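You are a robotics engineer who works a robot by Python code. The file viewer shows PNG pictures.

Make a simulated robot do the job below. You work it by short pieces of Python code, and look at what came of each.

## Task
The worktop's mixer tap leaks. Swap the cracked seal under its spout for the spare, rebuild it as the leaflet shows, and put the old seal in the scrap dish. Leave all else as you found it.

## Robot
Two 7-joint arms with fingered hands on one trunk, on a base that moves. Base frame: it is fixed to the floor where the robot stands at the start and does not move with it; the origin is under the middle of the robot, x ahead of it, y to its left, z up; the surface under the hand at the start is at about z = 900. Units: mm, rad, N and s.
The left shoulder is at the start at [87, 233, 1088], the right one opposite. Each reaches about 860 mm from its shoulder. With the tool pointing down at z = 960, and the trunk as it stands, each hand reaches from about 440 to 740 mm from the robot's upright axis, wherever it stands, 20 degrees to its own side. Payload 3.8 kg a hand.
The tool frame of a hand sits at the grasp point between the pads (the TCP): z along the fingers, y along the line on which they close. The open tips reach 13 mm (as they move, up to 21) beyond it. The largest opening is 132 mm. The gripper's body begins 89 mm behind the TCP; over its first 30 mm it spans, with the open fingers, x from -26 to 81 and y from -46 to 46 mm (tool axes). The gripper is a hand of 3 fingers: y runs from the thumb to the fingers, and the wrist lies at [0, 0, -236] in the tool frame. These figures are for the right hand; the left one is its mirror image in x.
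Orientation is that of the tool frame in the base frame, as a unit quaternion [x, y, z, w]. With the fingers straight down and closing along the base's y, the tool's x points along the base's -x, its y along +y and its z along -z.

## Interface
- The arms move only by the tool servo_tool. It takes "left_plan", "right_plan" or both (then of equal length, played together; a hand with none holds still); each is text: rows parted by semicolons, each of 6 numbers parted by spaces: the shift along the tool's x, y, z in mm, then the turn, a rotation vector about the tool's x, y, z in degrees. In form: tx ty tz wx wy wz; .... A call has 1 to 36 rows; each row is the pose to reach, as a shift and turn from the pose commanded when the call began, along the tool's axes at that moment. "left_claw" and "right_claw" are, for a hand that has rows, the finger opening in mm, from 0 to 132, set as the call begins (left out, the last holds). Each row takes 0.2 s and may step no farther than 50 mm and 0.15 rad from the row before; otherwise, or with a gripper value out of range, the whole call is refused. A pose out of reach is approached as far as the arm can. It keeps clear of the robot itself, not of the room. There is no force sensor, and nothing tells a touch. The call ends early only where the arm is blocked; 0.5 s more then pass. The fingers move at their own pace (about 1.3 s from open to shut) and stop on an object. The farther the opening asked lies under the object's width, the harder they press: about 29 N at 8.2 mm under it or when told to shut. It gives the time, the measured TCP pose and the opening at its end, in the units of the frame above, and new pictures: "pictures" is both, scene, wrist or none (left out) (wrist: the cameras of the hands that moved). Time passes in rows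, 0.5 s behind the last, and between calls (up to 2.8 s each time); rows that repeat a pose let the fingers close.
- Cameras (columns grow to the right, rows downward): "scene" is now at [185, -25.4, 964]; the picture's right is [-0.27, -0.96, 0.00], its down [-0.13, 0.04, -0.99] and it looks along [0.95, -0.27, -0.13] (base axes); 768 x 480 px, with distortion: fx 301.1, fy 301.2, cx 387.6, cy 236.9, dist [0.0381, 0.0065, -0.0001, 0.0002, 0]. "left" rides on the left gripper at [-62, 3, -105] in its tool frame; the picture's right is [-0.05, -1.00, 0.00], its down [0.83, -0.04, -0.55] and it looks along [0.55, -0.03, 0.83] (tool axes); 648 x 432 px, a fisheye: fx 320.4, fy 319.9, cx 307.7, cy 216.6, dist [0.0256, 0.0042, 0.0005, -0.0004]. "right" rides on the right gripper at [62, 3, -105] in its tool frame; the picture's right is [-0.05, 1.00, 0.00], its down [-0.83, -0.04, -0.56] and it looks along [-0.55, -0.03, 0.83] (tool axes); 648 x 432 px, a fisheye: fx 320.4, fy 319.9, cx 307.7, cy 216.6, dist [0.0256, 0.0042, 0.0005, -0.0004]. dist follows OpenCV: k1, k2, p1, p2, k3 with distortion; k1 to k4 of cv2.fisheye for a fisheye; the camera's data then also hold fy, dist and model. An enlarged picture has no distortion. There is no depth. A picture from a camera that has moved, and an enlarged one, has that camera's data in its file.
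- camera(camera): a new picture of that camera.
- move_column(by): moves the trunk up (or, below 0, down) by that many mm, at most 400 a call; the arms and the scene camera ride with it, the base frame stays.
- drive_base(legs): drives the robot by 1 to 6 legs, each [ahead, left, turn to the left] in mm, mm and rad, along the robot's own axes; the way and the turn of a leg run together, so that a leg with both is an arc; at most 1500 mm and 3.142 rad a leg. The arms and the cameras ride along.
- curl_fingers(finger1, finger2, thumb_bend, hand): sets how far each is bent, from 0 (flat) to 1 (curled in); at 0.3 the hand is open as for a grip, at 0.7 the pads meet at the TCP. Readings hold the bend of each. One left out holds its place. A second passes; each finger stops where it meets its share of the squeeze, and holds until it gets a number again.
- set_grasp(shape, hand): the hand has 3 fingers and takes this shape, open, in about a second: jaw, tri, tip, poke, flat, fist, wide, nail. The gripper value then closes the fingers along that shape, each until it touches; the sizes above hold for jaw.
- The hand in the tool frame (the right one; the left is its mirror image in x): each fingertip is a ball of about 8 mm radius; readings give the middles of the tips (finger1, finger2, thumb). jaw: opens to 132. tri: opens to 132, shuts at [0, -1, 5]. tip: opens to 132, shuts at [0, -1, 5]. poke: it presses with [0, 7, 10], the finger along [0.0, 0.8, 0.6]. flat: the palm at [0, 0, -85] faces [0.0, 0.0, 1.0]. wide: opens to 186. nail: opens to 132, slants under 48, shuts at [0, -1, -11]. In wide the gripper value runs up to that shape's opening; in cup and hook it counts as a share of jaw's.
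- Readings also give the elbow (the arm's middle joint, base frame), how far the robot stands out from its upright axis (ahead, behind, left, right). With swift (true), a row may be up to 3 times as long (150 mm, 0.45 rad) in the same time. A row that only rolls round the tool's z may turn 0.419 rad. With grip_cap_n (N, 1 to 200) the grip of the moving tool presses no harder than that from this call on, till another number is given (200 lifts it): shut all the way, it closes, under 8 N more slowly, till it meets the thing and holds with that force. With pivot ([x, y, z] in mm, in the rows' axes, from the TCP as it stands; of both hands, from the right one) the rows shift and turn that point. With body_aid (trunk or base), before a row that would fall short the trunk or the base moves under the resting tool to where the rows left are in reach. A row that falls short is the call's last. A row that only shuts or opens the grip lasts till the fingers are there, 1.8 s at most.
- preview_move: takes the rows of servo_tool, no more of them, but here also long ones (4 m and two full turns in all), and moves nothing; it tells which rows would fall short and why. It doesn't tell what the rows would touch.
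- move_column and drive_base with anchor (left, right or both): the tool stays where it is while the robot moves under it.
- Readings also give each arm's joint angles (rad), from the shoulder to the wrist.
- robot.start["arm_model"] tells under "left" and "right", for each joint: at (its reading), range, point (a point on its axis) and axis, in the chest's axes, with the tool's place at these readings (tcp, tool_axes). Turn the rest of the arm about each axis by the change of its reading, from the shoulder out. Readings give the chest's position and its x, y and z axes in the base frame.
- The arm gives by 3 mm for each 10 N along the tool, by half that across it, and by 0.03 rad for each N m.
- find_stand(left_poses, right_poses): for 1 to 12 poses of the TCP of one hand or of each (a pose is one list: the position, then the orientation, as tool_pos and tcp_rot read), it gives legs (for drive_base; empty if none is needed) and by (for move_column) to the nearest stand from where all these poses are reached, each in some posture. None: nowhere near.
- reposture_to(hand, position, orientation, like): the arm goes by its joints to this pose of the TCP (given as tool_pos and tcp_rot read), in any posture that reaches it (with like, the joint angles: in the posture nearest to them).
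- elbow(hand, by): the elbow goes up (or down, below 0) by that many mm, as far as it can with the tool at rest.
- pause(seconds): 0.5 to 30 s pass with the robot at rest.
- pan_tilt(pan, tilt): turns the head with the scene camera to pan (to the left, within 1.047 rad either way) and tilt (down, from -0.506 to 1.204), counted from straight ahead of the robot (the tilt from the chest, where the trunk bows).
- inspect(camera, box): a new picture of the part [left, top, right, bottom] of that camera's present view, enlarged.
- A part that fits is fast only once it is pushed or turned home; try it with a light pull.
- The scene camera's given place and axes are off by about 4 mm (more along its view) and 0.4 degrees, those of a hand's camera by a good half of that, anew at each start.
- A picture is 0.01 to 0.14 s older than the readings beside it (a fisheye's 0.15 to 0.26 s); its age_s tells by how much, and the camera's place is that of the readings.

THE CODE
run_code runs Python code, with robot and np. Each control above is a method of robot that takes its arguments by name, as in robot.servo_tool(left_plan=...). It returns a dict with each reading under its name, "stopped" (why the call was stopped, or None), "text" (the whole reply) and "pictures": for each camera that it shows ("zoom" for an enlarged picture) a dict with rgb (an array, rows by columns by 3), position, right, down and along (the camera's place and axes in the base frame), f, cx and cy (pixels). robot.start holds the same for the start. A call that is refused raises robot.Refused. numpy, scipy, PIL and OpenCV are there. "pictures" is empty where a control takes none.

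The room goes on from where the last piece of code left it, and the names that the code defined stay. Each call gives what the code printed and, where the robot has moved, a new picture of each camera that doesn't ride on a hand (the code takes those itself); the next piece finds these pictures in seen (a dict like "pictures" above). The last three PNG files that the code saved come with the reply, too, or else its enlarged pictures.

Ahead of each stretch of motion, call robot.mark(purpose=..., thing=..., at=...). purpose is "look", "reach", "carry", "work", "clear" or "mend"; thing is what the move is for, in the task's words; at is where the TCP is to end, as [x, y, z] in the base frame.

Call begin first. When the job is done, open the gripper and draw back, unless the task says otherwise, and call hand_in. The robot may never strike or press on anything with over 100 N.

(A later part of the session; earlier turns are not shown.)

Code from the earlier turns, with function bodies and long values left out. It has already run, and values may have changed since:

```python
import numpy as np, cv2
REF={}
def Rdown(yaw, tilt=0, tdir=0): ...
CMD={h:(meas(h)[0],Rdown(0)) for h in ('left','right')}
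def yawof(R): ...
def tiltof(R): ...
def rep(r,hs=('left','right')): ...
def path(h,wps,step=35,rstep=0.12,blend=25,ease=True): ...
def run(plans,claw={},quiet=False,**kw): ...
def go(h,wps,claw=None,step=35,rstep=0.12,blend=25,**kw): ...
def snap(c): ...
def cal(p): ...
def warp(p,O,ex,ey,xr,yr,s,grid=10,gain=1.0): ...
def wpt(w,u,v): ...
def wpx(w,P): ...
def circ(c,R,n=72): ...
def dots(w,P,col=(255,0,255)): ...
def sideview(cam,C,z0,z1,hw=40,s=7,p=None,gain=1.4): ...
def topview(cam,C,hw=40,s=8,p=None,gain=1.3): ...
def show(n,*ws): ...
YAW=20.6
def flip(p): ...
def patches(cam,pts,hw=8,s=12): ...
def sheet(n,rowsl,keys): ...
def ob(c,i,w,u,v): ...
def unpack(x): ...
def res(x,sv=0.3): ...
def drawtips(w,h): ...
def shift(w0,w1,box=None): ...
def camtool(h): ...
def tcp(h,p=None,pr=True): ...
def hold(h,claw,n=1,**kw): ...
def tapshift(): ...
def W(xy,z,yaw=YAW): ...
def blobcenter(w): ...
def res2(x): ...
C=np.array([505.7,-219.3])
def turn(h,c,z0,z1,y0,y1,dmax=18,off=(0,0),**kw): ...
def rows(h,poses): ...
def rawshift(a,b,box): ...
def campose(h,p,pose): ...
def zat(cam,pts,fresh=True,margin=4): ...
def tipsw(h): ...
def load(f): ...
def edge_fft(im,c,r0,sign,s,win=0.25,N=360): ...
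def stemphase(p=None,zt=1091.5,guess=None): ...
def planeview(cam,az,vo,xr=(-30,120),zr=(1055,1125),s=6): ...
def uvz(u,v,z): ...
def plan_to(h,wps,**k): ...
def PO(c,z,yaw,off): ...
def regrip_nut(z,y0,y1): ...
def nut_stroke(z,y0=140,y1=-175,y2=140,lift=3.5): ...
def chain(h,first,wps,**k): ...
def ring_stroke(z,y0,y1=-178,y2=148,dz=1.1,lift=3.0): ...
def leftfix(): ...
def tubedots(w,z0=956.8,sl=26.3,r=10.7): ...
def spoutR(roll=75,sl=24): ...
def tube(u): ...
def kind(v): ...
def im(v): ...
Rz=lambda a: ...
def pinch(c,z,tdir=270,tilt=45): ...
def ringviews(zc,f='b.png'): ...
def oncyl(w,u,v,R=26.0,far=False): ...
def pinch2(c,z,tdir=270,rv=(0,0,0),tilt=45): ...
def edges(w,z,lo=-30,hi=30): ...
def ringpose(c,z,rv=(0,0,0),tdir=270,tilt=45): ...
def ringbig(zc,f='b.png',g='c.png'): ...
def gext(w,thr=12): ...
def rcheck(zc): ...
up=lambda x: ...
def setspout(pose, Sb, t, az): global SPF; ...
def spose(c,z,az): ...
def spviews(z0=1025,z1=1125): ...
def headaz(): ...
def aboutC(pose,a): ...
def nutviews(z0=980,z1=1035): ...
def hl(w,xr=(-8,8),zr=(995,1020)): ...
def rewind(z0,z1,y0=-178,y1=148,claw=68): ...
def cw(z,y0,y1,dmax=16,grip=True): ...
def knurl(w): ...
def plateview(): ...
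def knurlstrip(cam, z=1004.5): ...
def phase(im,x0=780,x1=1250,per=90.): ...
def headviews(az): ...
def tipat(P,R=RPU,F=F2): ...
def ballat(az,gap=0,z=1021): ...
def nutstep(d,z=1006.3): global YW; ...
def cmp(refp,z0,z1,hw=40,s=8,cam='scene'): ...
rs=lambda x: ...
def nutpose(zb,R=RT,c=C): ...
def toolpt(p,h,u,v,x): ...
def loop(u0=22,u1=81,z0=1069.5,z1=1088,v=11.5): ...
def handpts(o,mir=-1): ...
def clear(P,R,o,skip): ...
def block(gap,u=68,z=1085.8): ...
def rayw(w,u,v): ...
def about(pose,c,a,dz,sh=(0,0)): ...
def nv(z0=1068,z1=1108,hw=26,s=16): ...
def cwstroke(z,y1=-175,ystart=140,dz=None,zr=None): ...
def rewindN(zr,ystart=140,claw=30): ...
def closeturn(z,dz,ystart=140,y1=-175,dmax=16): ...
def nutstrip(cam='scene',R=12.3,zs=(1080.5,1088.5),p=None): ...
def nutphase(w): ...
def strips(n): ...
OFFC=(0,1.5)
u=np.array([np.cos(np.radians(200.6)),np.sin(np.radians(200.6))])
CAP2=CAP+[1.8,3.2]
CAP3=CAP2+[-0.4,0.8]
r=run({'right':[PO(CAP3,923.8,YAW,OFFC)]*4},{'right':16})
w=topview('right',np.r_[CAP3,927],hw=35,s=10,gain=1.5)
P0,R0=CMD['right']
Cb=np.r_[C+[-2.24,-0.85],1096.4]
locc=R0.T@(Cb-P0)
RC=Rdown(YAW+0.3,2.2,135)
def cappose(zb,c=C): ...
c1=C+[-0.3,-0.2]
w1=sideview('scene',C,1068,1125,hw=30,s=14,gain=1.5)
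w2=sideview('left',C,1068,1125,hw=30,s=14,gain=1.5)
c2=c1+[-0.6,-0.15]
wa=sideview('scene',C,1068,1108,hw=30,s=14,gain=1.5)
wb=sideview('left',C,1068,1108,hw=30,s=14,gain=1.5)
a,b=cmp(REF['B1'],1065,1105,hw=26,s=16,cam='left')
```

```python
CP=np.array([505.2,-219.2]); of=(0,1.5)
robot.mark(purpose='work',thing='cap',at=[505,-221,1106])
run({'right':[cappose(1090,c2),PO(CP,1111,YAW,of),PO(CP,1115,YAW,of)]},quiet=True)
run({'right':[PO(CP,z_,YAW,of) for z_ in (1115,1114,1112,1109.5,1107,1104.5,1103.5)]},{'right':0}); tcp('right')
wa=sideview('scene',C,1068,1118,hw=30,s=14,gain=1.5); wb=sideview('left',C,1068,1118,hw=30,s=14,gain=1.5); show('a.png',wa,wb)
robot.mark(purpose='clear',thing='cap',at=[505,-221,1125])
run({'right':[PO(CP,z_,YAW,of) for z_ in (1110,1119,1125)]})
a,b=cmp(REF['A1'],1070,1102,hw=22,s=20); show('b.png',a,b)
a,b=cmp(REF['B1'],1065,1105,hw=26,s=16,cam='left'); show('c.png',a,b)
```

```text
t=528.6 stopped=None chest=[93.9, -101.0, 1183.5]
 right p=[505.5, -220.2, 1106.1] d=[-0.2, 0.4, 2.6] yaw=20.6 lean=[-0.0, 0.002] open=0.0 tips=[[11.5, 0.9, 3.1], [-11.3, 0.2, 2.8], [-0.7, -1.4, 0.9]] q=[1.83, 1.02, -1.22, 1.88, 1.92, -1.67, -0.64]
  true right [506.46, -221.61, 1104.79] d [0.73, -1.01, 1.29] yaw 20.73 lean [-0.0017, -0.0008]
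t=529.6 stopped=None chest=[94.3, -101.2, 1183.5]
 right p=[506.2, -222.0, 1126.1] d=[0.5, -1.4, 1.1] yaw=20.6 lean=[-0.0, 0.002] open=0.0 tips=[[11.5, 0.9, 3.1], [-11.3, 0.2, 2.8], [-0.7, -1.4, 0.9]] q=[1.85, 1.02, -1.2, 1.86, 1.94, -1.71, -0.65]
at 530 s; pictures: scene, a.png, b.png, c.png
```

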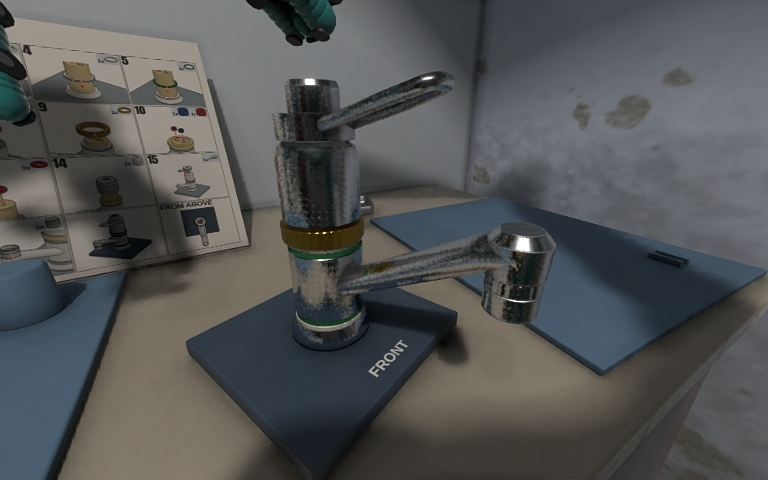

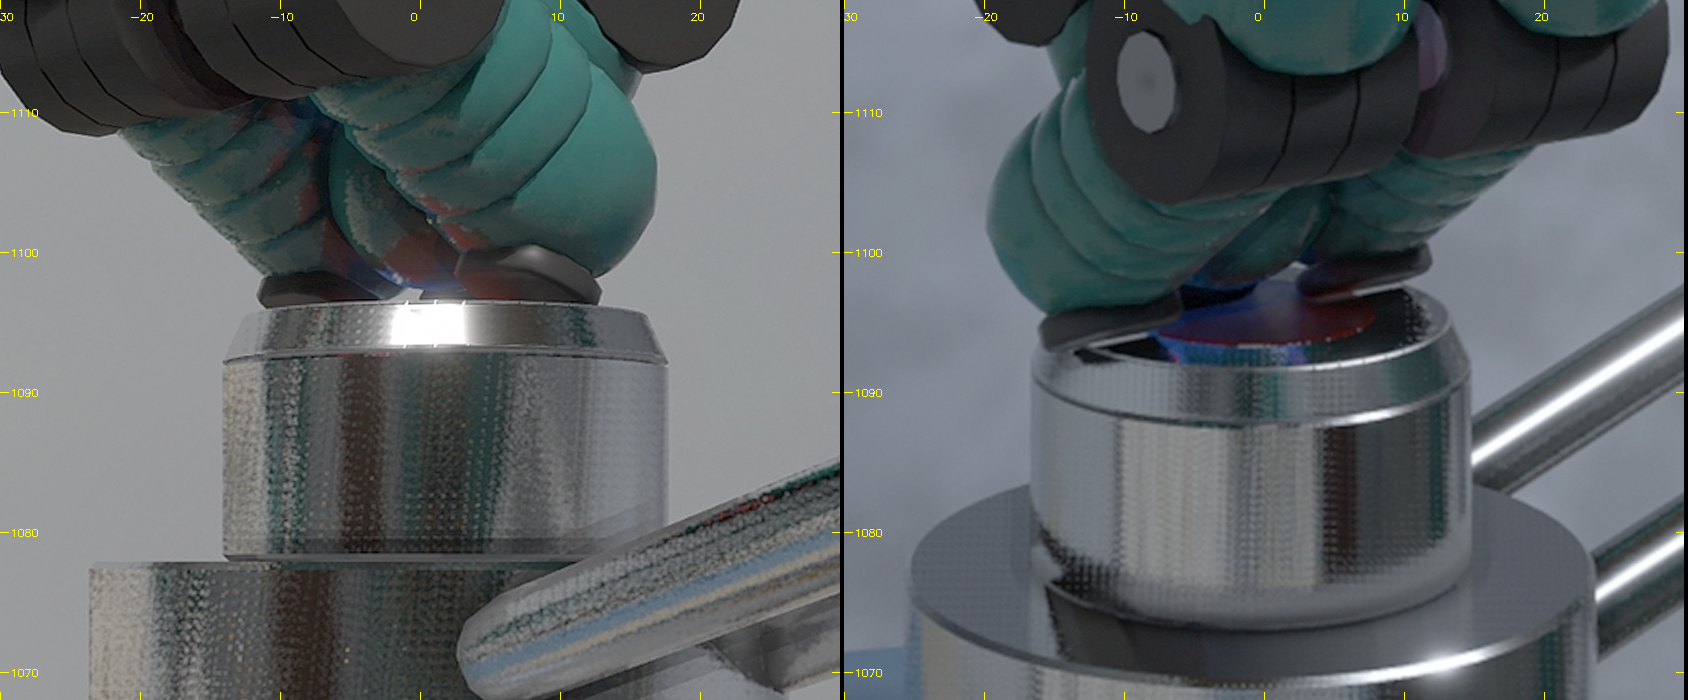

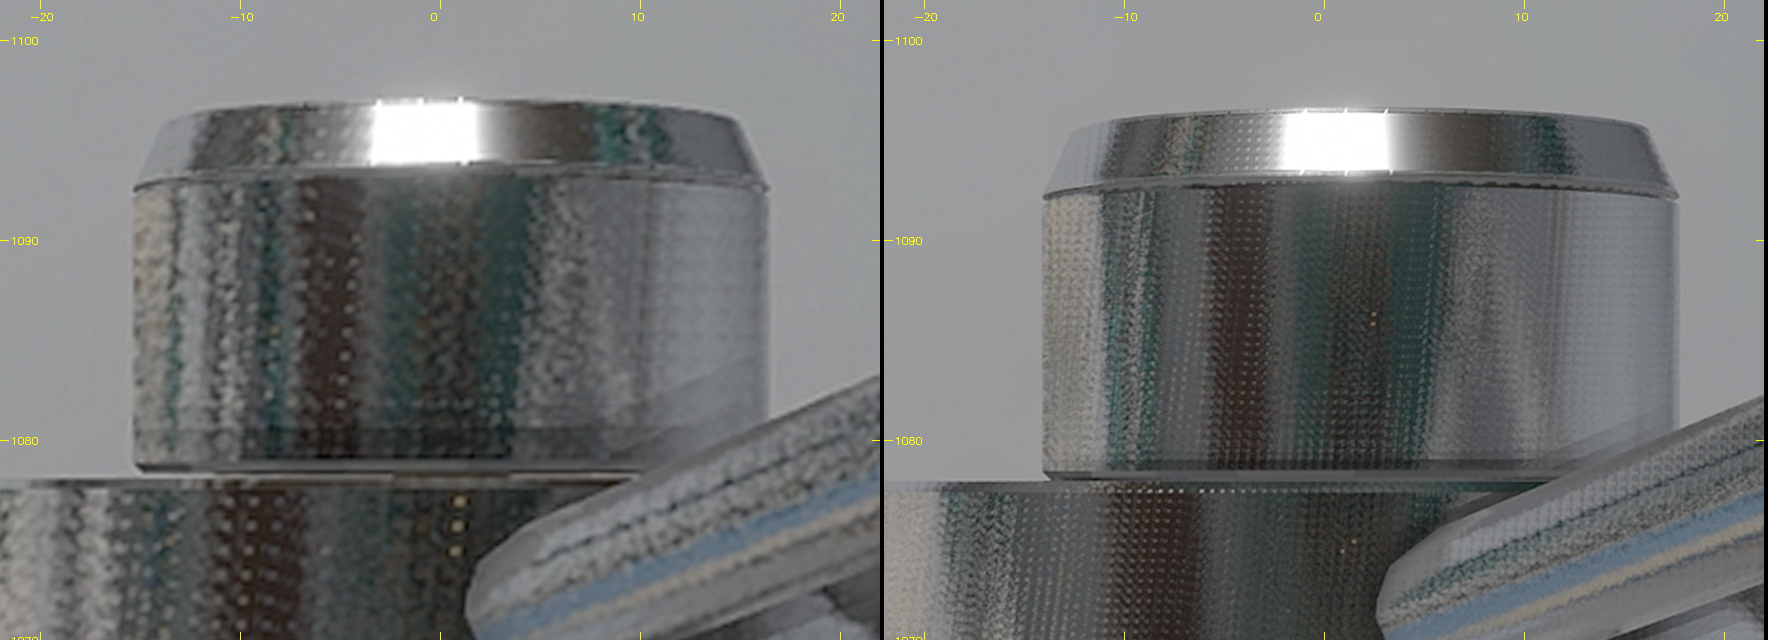

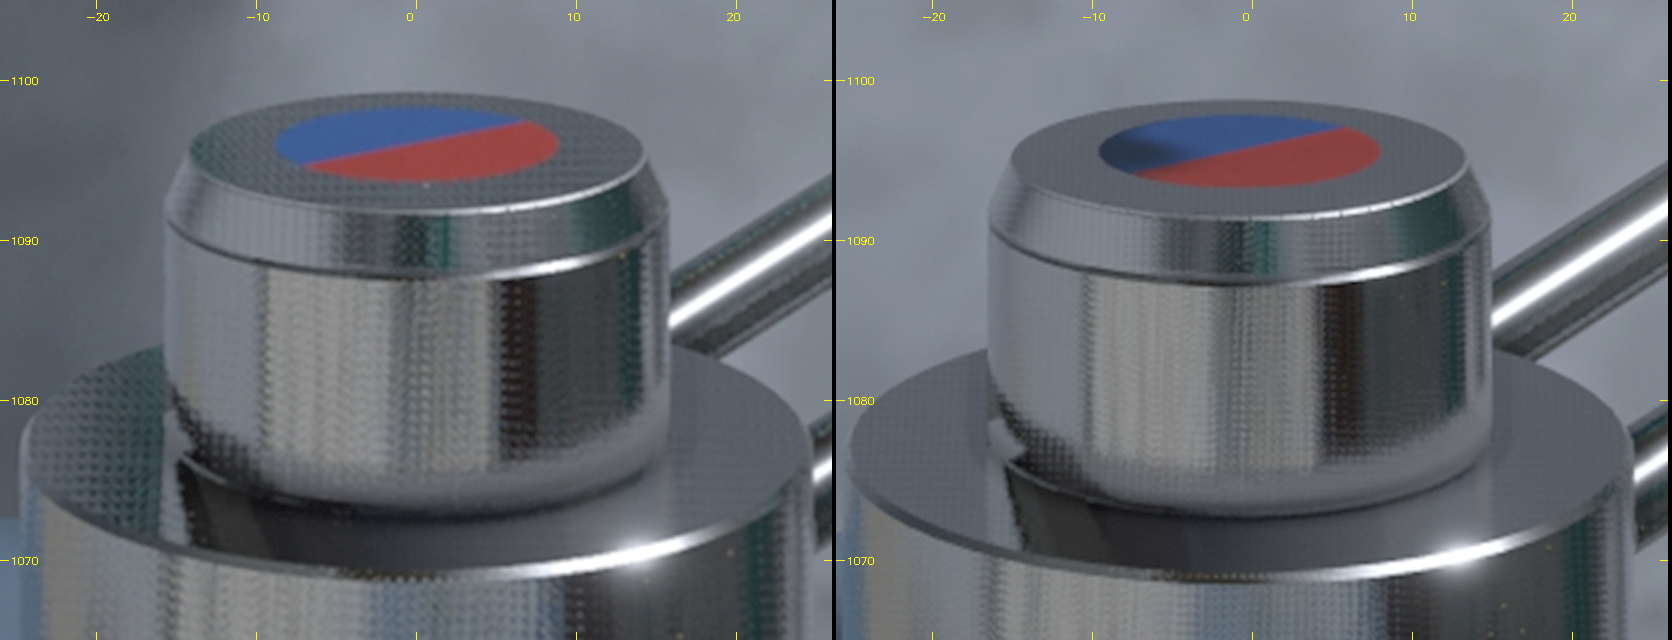

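```python
CP=np.array([504.8,-219.4]); of=(0,0.3)
robot.mark(purpose='work',thing='cap',at=[505,-220,1105])
run({'right':[PO(CP,z_,YAW,of) for z_ in (1116,1108,1103.5,1100.5,1098,1098)]}); tcp('right')
wa=sideview('scene',C,1068,1118,hw=30,s=14,gain=1.5); wb=sideview('left',C,1068,1118,hw=30,s=14,gain=1.5); show('a.png',wa,wb)
robot.mark(purpose='clear',thing='cap',at=[505,-220,1112])
run({'right':[PO(CP,z_,YAW,of) for z_ in (1104,1112)]})
a,b=cmp(REF['A1'],1070,1102,hw=22,s=20); show('b.png',a,b)
a,b=cmp(REF['B1'],1065,1105,hw=26,s=16,cam='left'); show('c.png',a,b)
```

```text
t=531.0 stopped=None chest=[92.3, -101.0, 1183.0]
 right p=[504.9, -220.6, 1105.0] d=[-0.0, -0.9, 7.0] yaw=20.6 lean=[0.002, 0.0] open=0.0 tips=[[13.1, -0.9, 2.3], [-12.3, -1.6, 1.6], [-0.7, -1.4, 0.9]] q=[1.83, 1.02, -1.23, 1.89, 1.92, -1.66, -0.64]
  true right [504.27, -219.62, 1103.14] d [-0.64, 0.06, 5.14] yaw 20.74 lean [0.0023, 0.0001]
t=531.9 stopped=None chest=[93.1, -101.7, 1184.2]
 right p=[504.5, -220.8, 1112.3] d=[-0.4, -1.1, 0.3] yaw=20.6 lean=[0.0, 0.0] open=0.0 tips=[[12.0, -1.1, 2.6], [-12.3, -1.6, 1.6], [-0.7, -1.4, 0.9]] q=[1.84, 1.02, -1.22, 1.88, 1.93, -1.68, -0.64]
at 532 s; pictures: scene, a.png, b.png, c.png
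```

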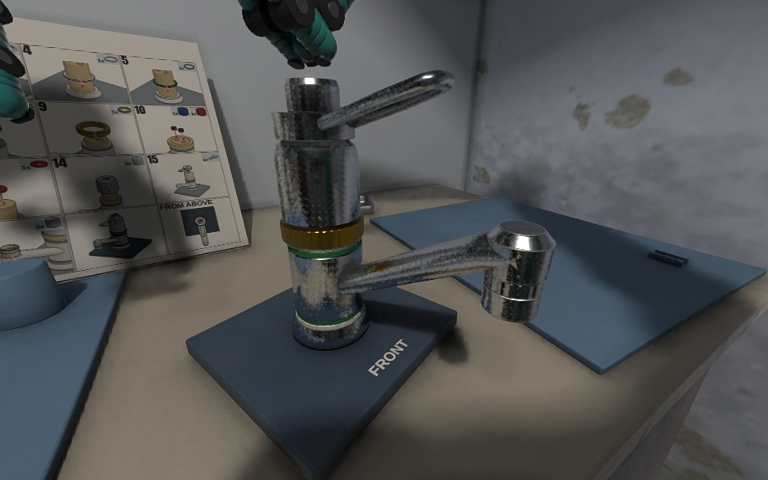

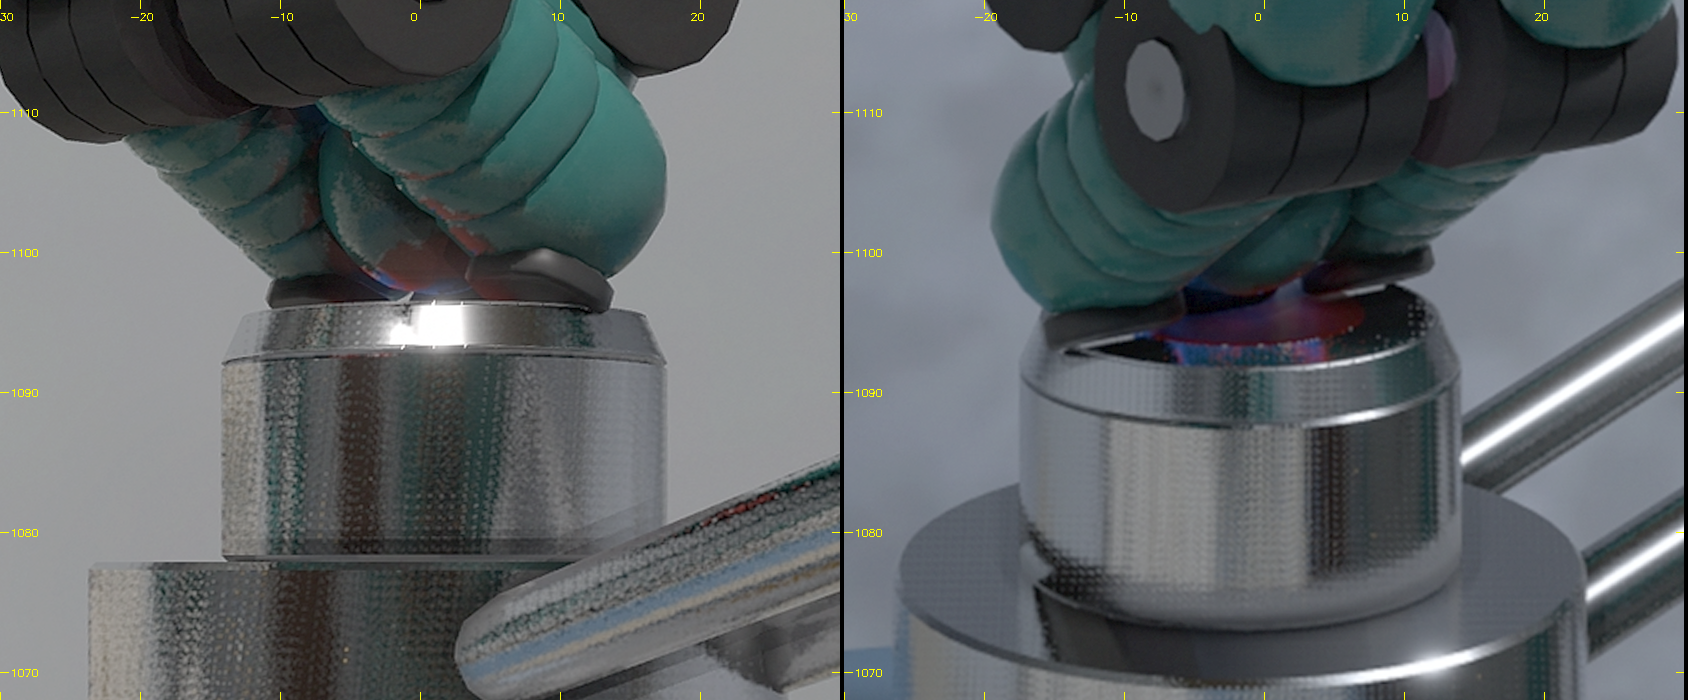

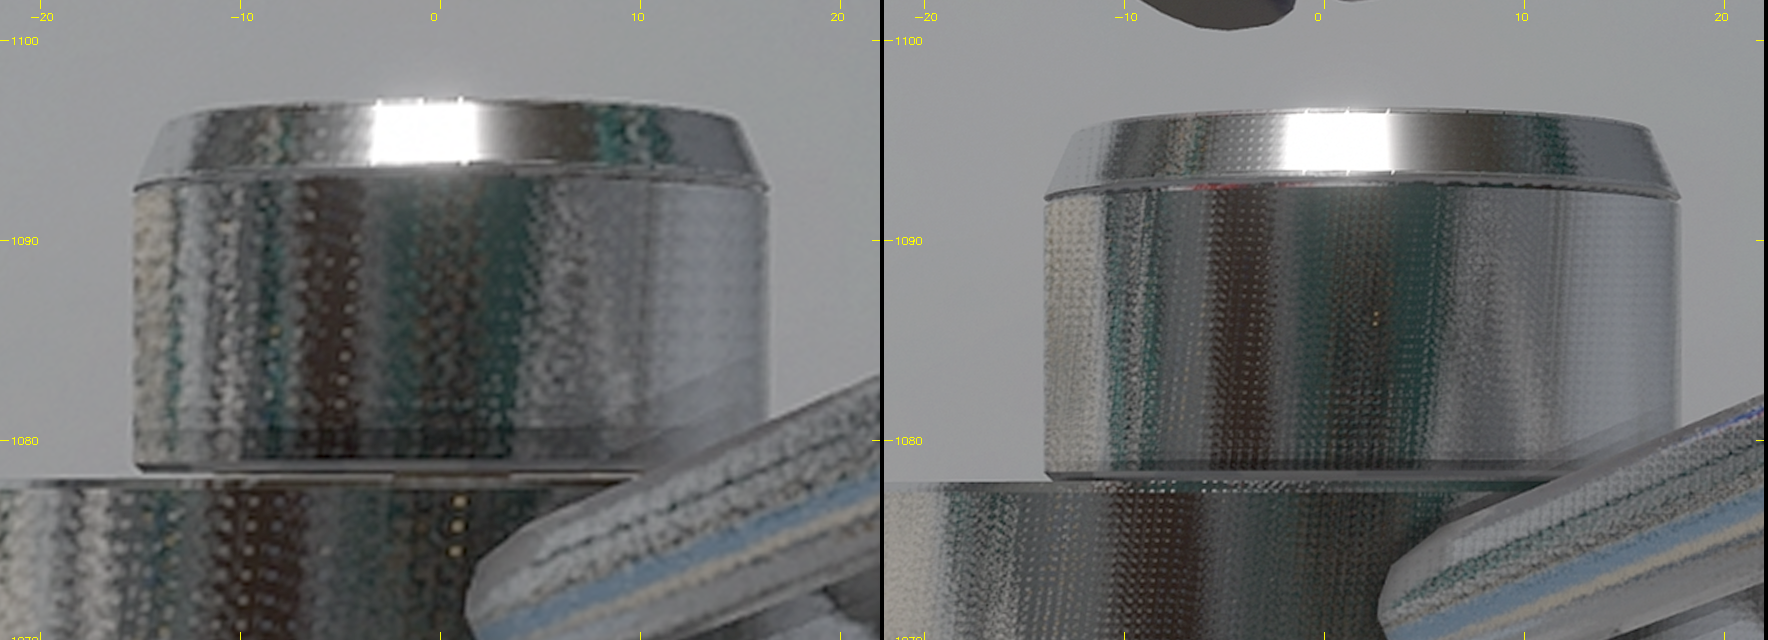

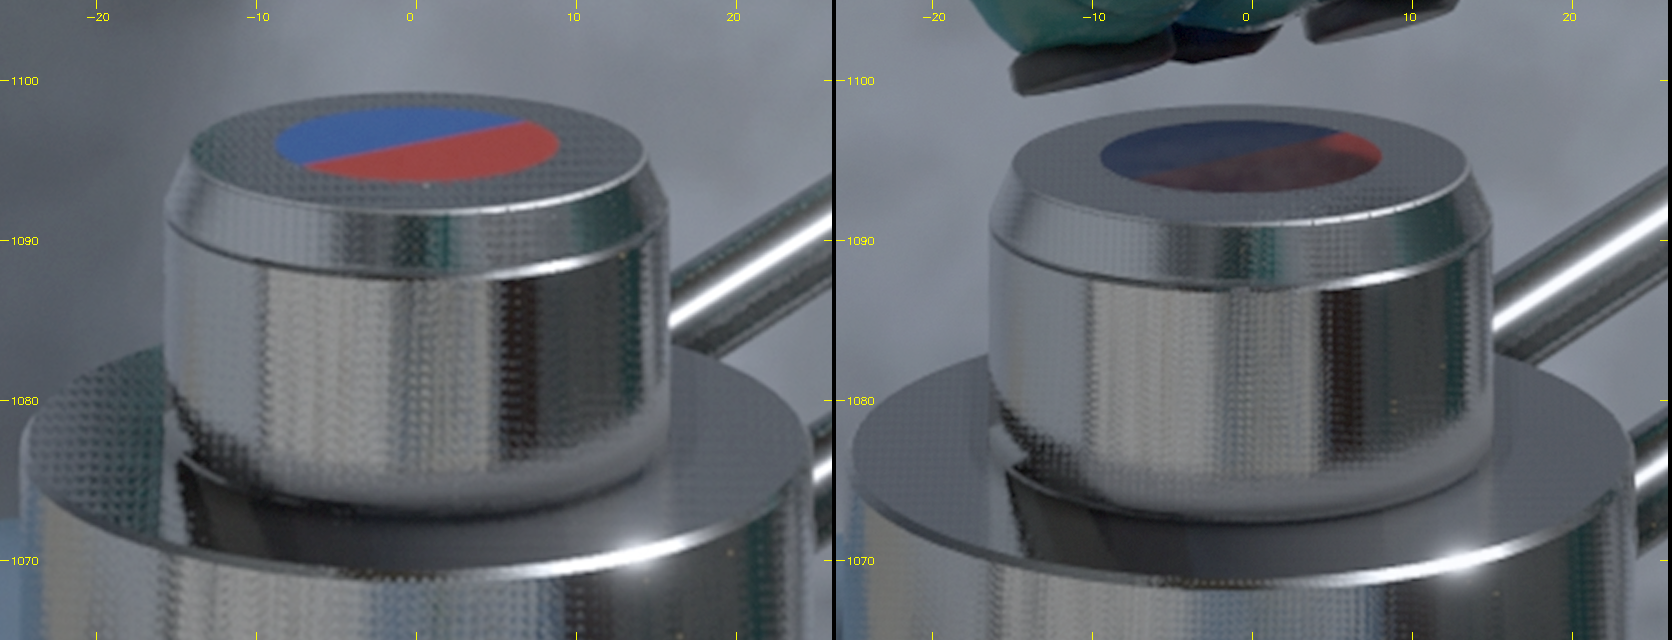

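```python
CP=np.array([505.0,-219.0]); of=(0,0.3)
robot.mark(purpose='work',thing='cap',at=[505,-220,1103])
run({'right':[PO(CP,z_,YAW,of) for z_ in (1106,1101,1097,1094,1092.5,1092.5)]}); tcp('right')
wa=sideview('scene',C,1068,1118,hw=30,s=14,gain=1.5); wb=sideview('left',C,1068,1118,hw=30,s=14,gain=1.5); show('a.png',wa,wb)
robot.mark(purpose='clear',thing='cap',at=[505,-220,1112])
run({'right':[PO(CP,z_,YAW,of) for z_ in (1098,1105,1112)]})
a,b=cmp(REF['A1'],1070,1102,hw=22,s=20); show('b.png',a,b)
a,b=cmp(REF['B1'],1065,1105,hw=26,s=16,cam='left'); show('c.png',a,b)
```

```text
t=533.2 stopped=None chest=[91.0, -101.7, 1183.5]
 right p=[504.7, -219.3, 1104.8] d=[-0.4, -0.0, 12.3] yaw=20.6 lean=[0.006, 0.003] open=0.0 tips=[[12.1, -1.1, 1.8], [-12.3, -1.6, 1.6], [0.1, 0.3, -0.4]] q=[1.83, 1.02, -1.22, 1.89, 1.91, -1.66, -0.63]
  true right [505.81, -220.34, 1104.73] d [0.71, -1.06, 12.23] yaw 20.62 lean [0.0052, 0.001]
t=534.9 stopped=None chest=[92.2, -100.8, 1184.2]
 right p=[505.8, -219.6, 1111.5] d=[0.7, -0.3, -0.5] yaw=20.6 lean=[0.002, 0.0] open=0.0 tips=[[12.1, -1.1, 1.8], [-12.3, -1.6, 1.6], [0.1, 0.3, -0.4]] q=[1.84, 1.02, -1.21, 1.88, 1.92, -1.68, -0.64]
at 535 s; pictures: scene, a.png, b.png, c.png
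```

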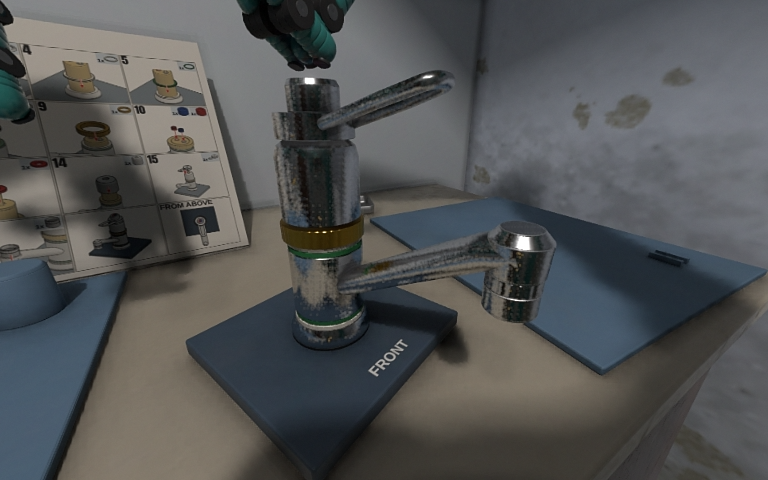

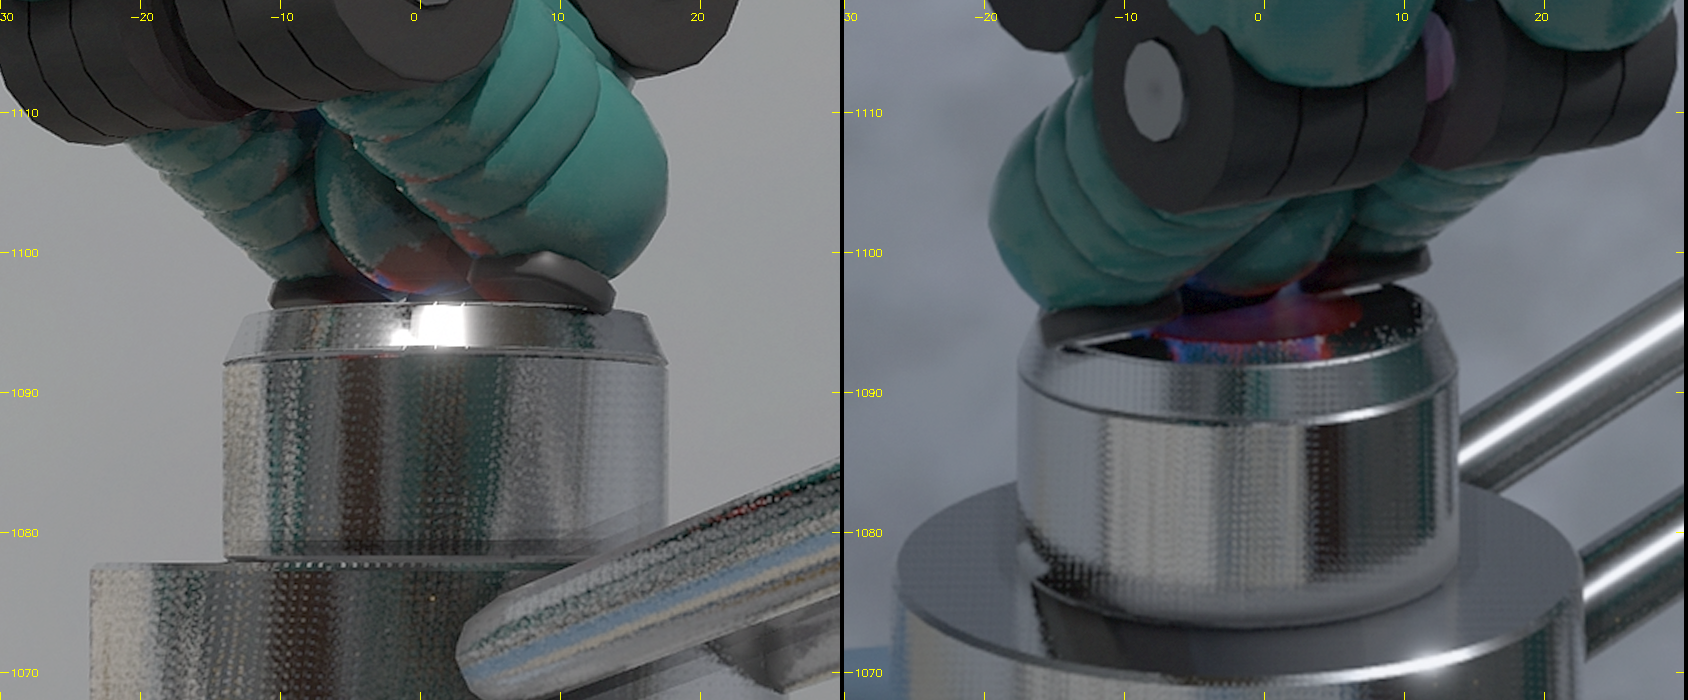

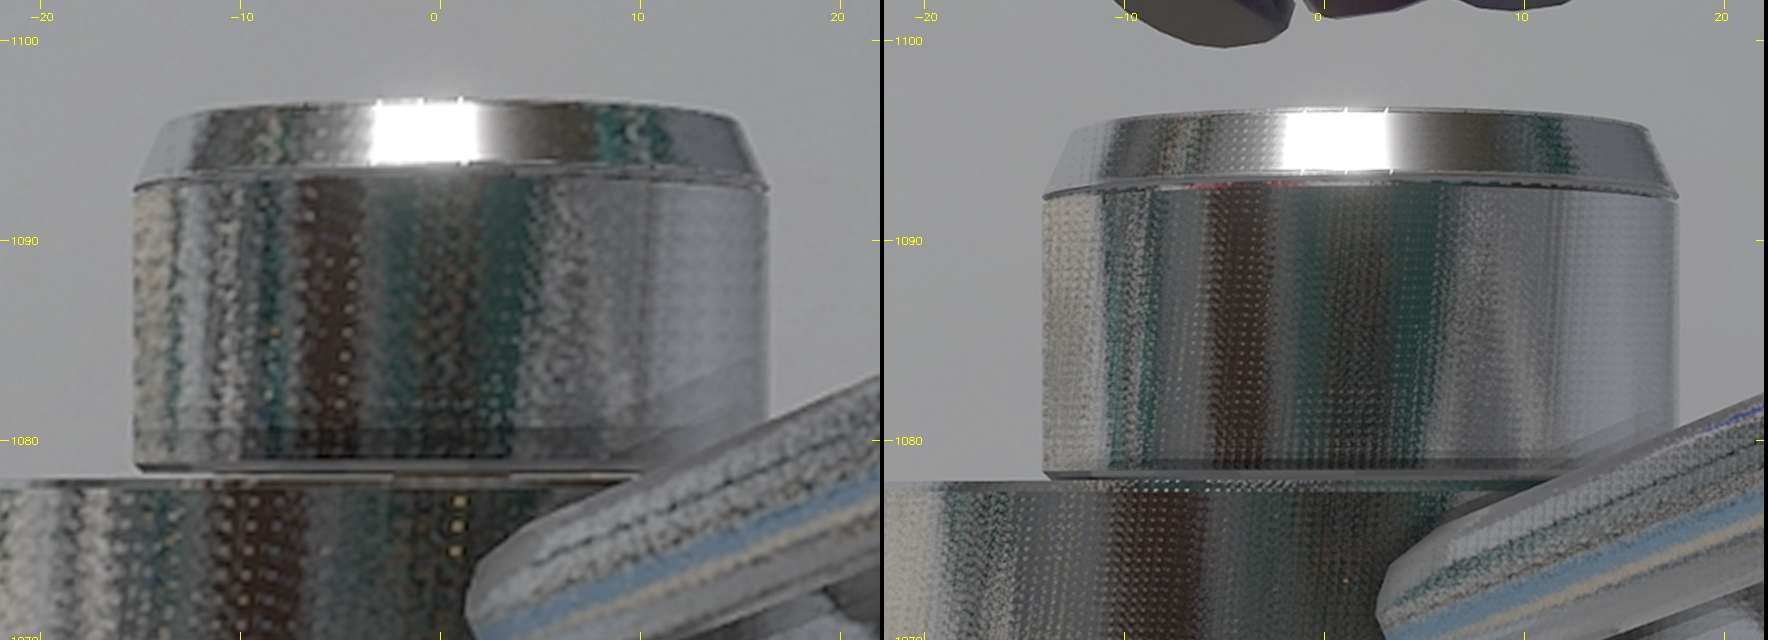

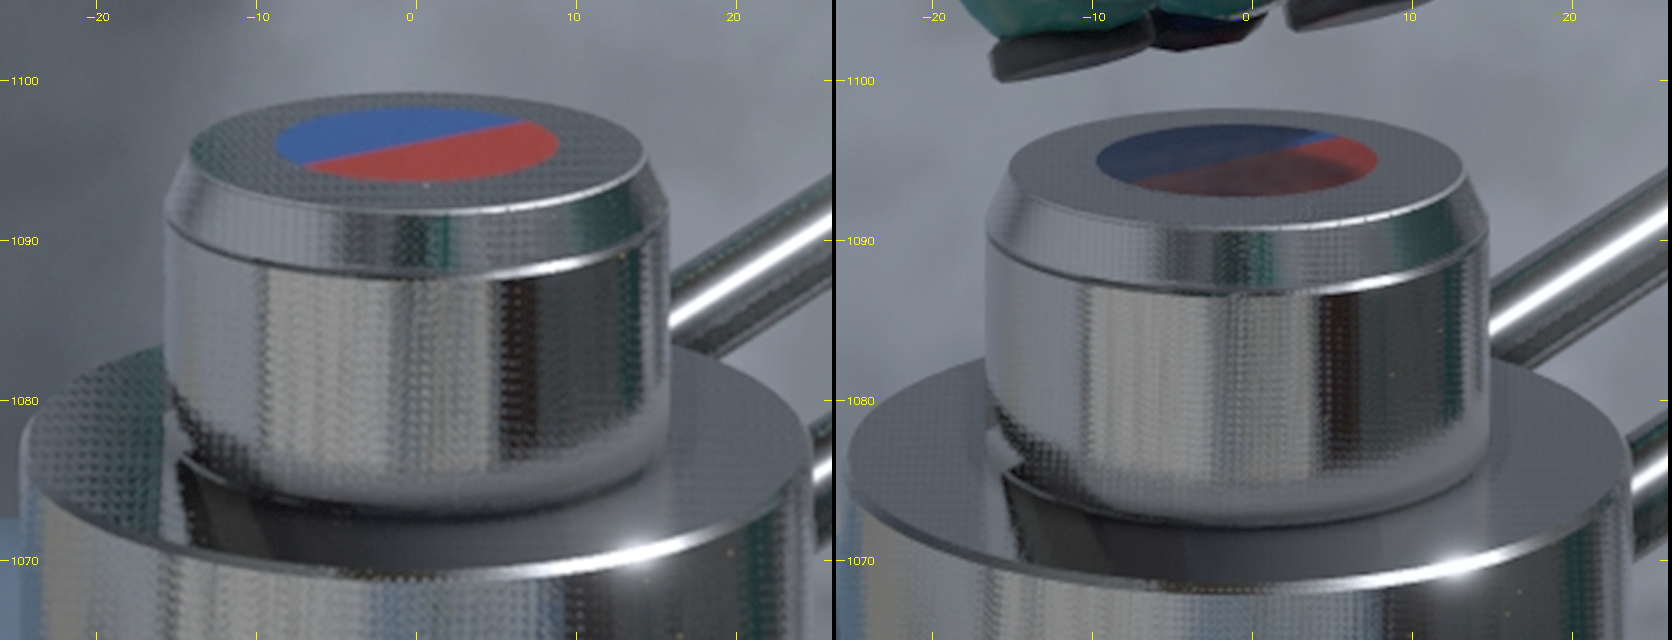

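```python
CP=np.array([505.2,-219.2]); of=(0,1.4)
robot.mark(purpose='work',thing='cap (light pull to try it)',at=[505,-221,1093])
run({'right':[PO(CP,z_,YAW,of) for z_ in (1114,1114,1112,1104,1096,1092.8)]},{'right':40},quiet=True)
run({'right':[PO(CP,1092.8,YAW,of)]*6},{'right':0},grip_cap_n=3); tcp('right')
w0=sideview('scene',C,1068,1108,hw=30,s=14,gain=1.5)
run({'right':[PO(CP,z_,YAW,of) for z_ in (1094.3,1095.8)]}); tcp('right')
w1=sideview('scene',C,1068,1108,hw=30,s=14,gain=1.5); show('a.png',w0,w1)
w2=sideview('left',C,1068,1108,hw=30,s=14,gain=1.5); show('b.png',w2)
```

```text
t=538.7 stopped=None chest=[92.2, -100.8, 1184.2]
 right p=[505.7, -222.6, 1093.1] d=[0.0, -2.1, 0.3] yaw=20.6 lean=[0.002, 0.0] open=25.1 tips=[[12.4, 21.5, 5.0], [-11.6, 21.2, 5.0], [-0.4, -21.2, 3.8]] q=[1.8, 1.02, -1.22, 1.9, 1.89, -1.66, -0.63]
  true right [506.15, -221.76, 1092.83] d [0.46, -1.25, 0.03] yaw 20.72 lean [-0.0008, -0.0011]
t=539.5 stopped=None chest=[92.4, -100.8, 1184.2]
 right p=[507.1, -220.7, 1094.4] d=[1.4, -0.2, -1.4] yaw=20.6 lean=[0.0, 0.0] open=25.1 tips=[[12.4, 21.5, 5.0], [-11.6, 21.2, 5.0], [-0.4, -21.2, 3.8]] q=[1.8, 1.02, -1.22, 1.9, 1.89, -1.66, -0.63]
  true right [507.59, -221.03, 1094.17] d [1.9, -0.52, -1.63] yaw 20.65 lean [-0.0016, -0.002]
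at 539 s; pictures: scene, a.png, b.png
```

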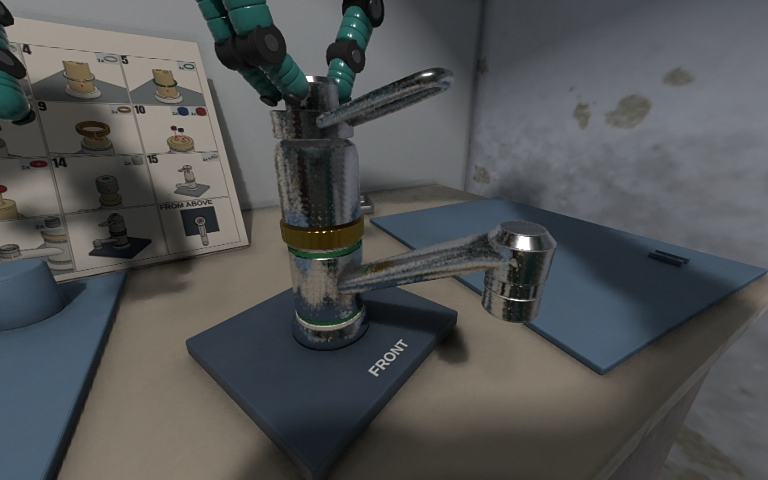

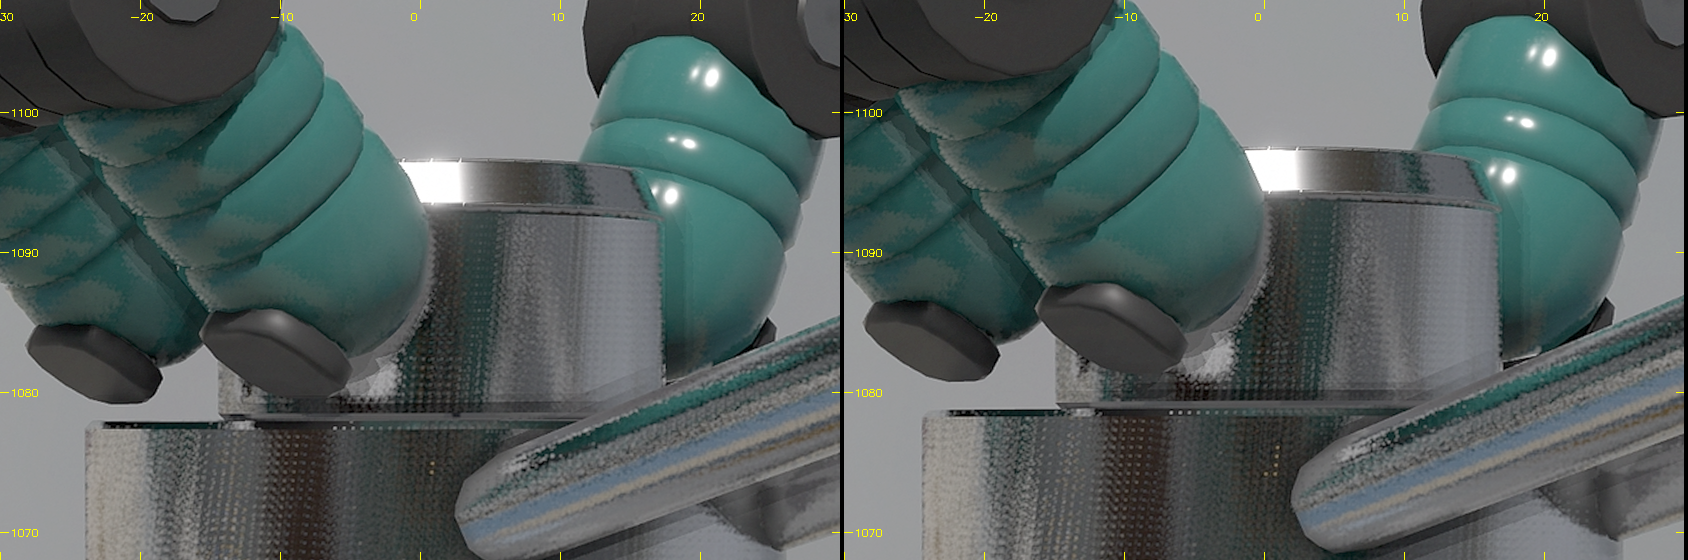

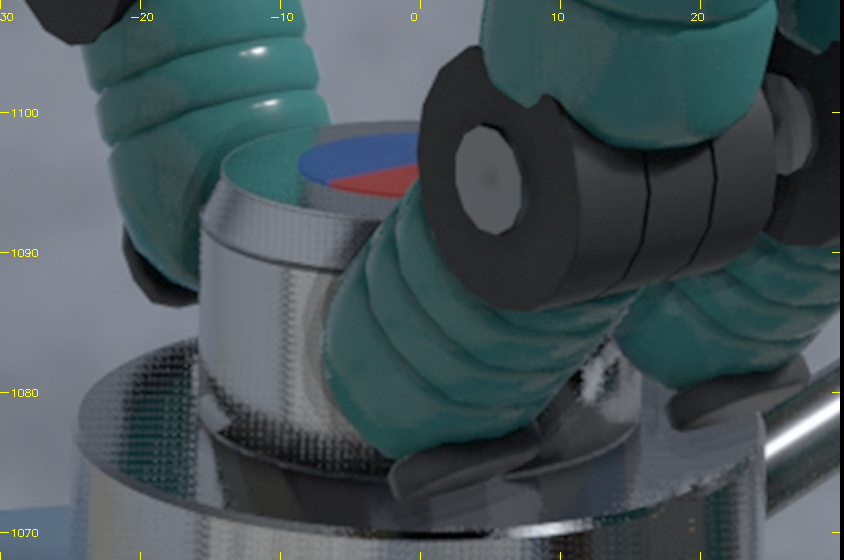

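```python
robot.mark(purpose='clear',thing='cap',at=[505,-221,1120])
run({'right':[PO(CP,z_,YAW,of) for z_ in (1093.5,1093,1094.5,1100)]},{'right':46},grip_cap_n=200)
a,b=cmp(REF['A1'],1052,1102,hw=29,s=15); show('b.png',a,b)
a,b=cmp(REF['B1'],1045,1105,hw=30,s=14,cam='left'); show('c.png',a,b)
```

```text
t=540.7 stopped=None chest=[92.5, -100.8, 1184.0]
 right p=[506.3, -221.7, 1099.0] d=[0.6, -1.2, -1.0] yaw=20.6 lean=[0.002, 0.002] open=44.1 tips=[[11.9, 31.1, 6.1], [-12.2, 30.9, 5.7], [-0.4, -31.6, 5.4]] q=[1.83, 1.03, -1.24, 1.9, 1.91, -1.65, -0.64]
at 541 s; pictures: scene, b.png, c.png
```

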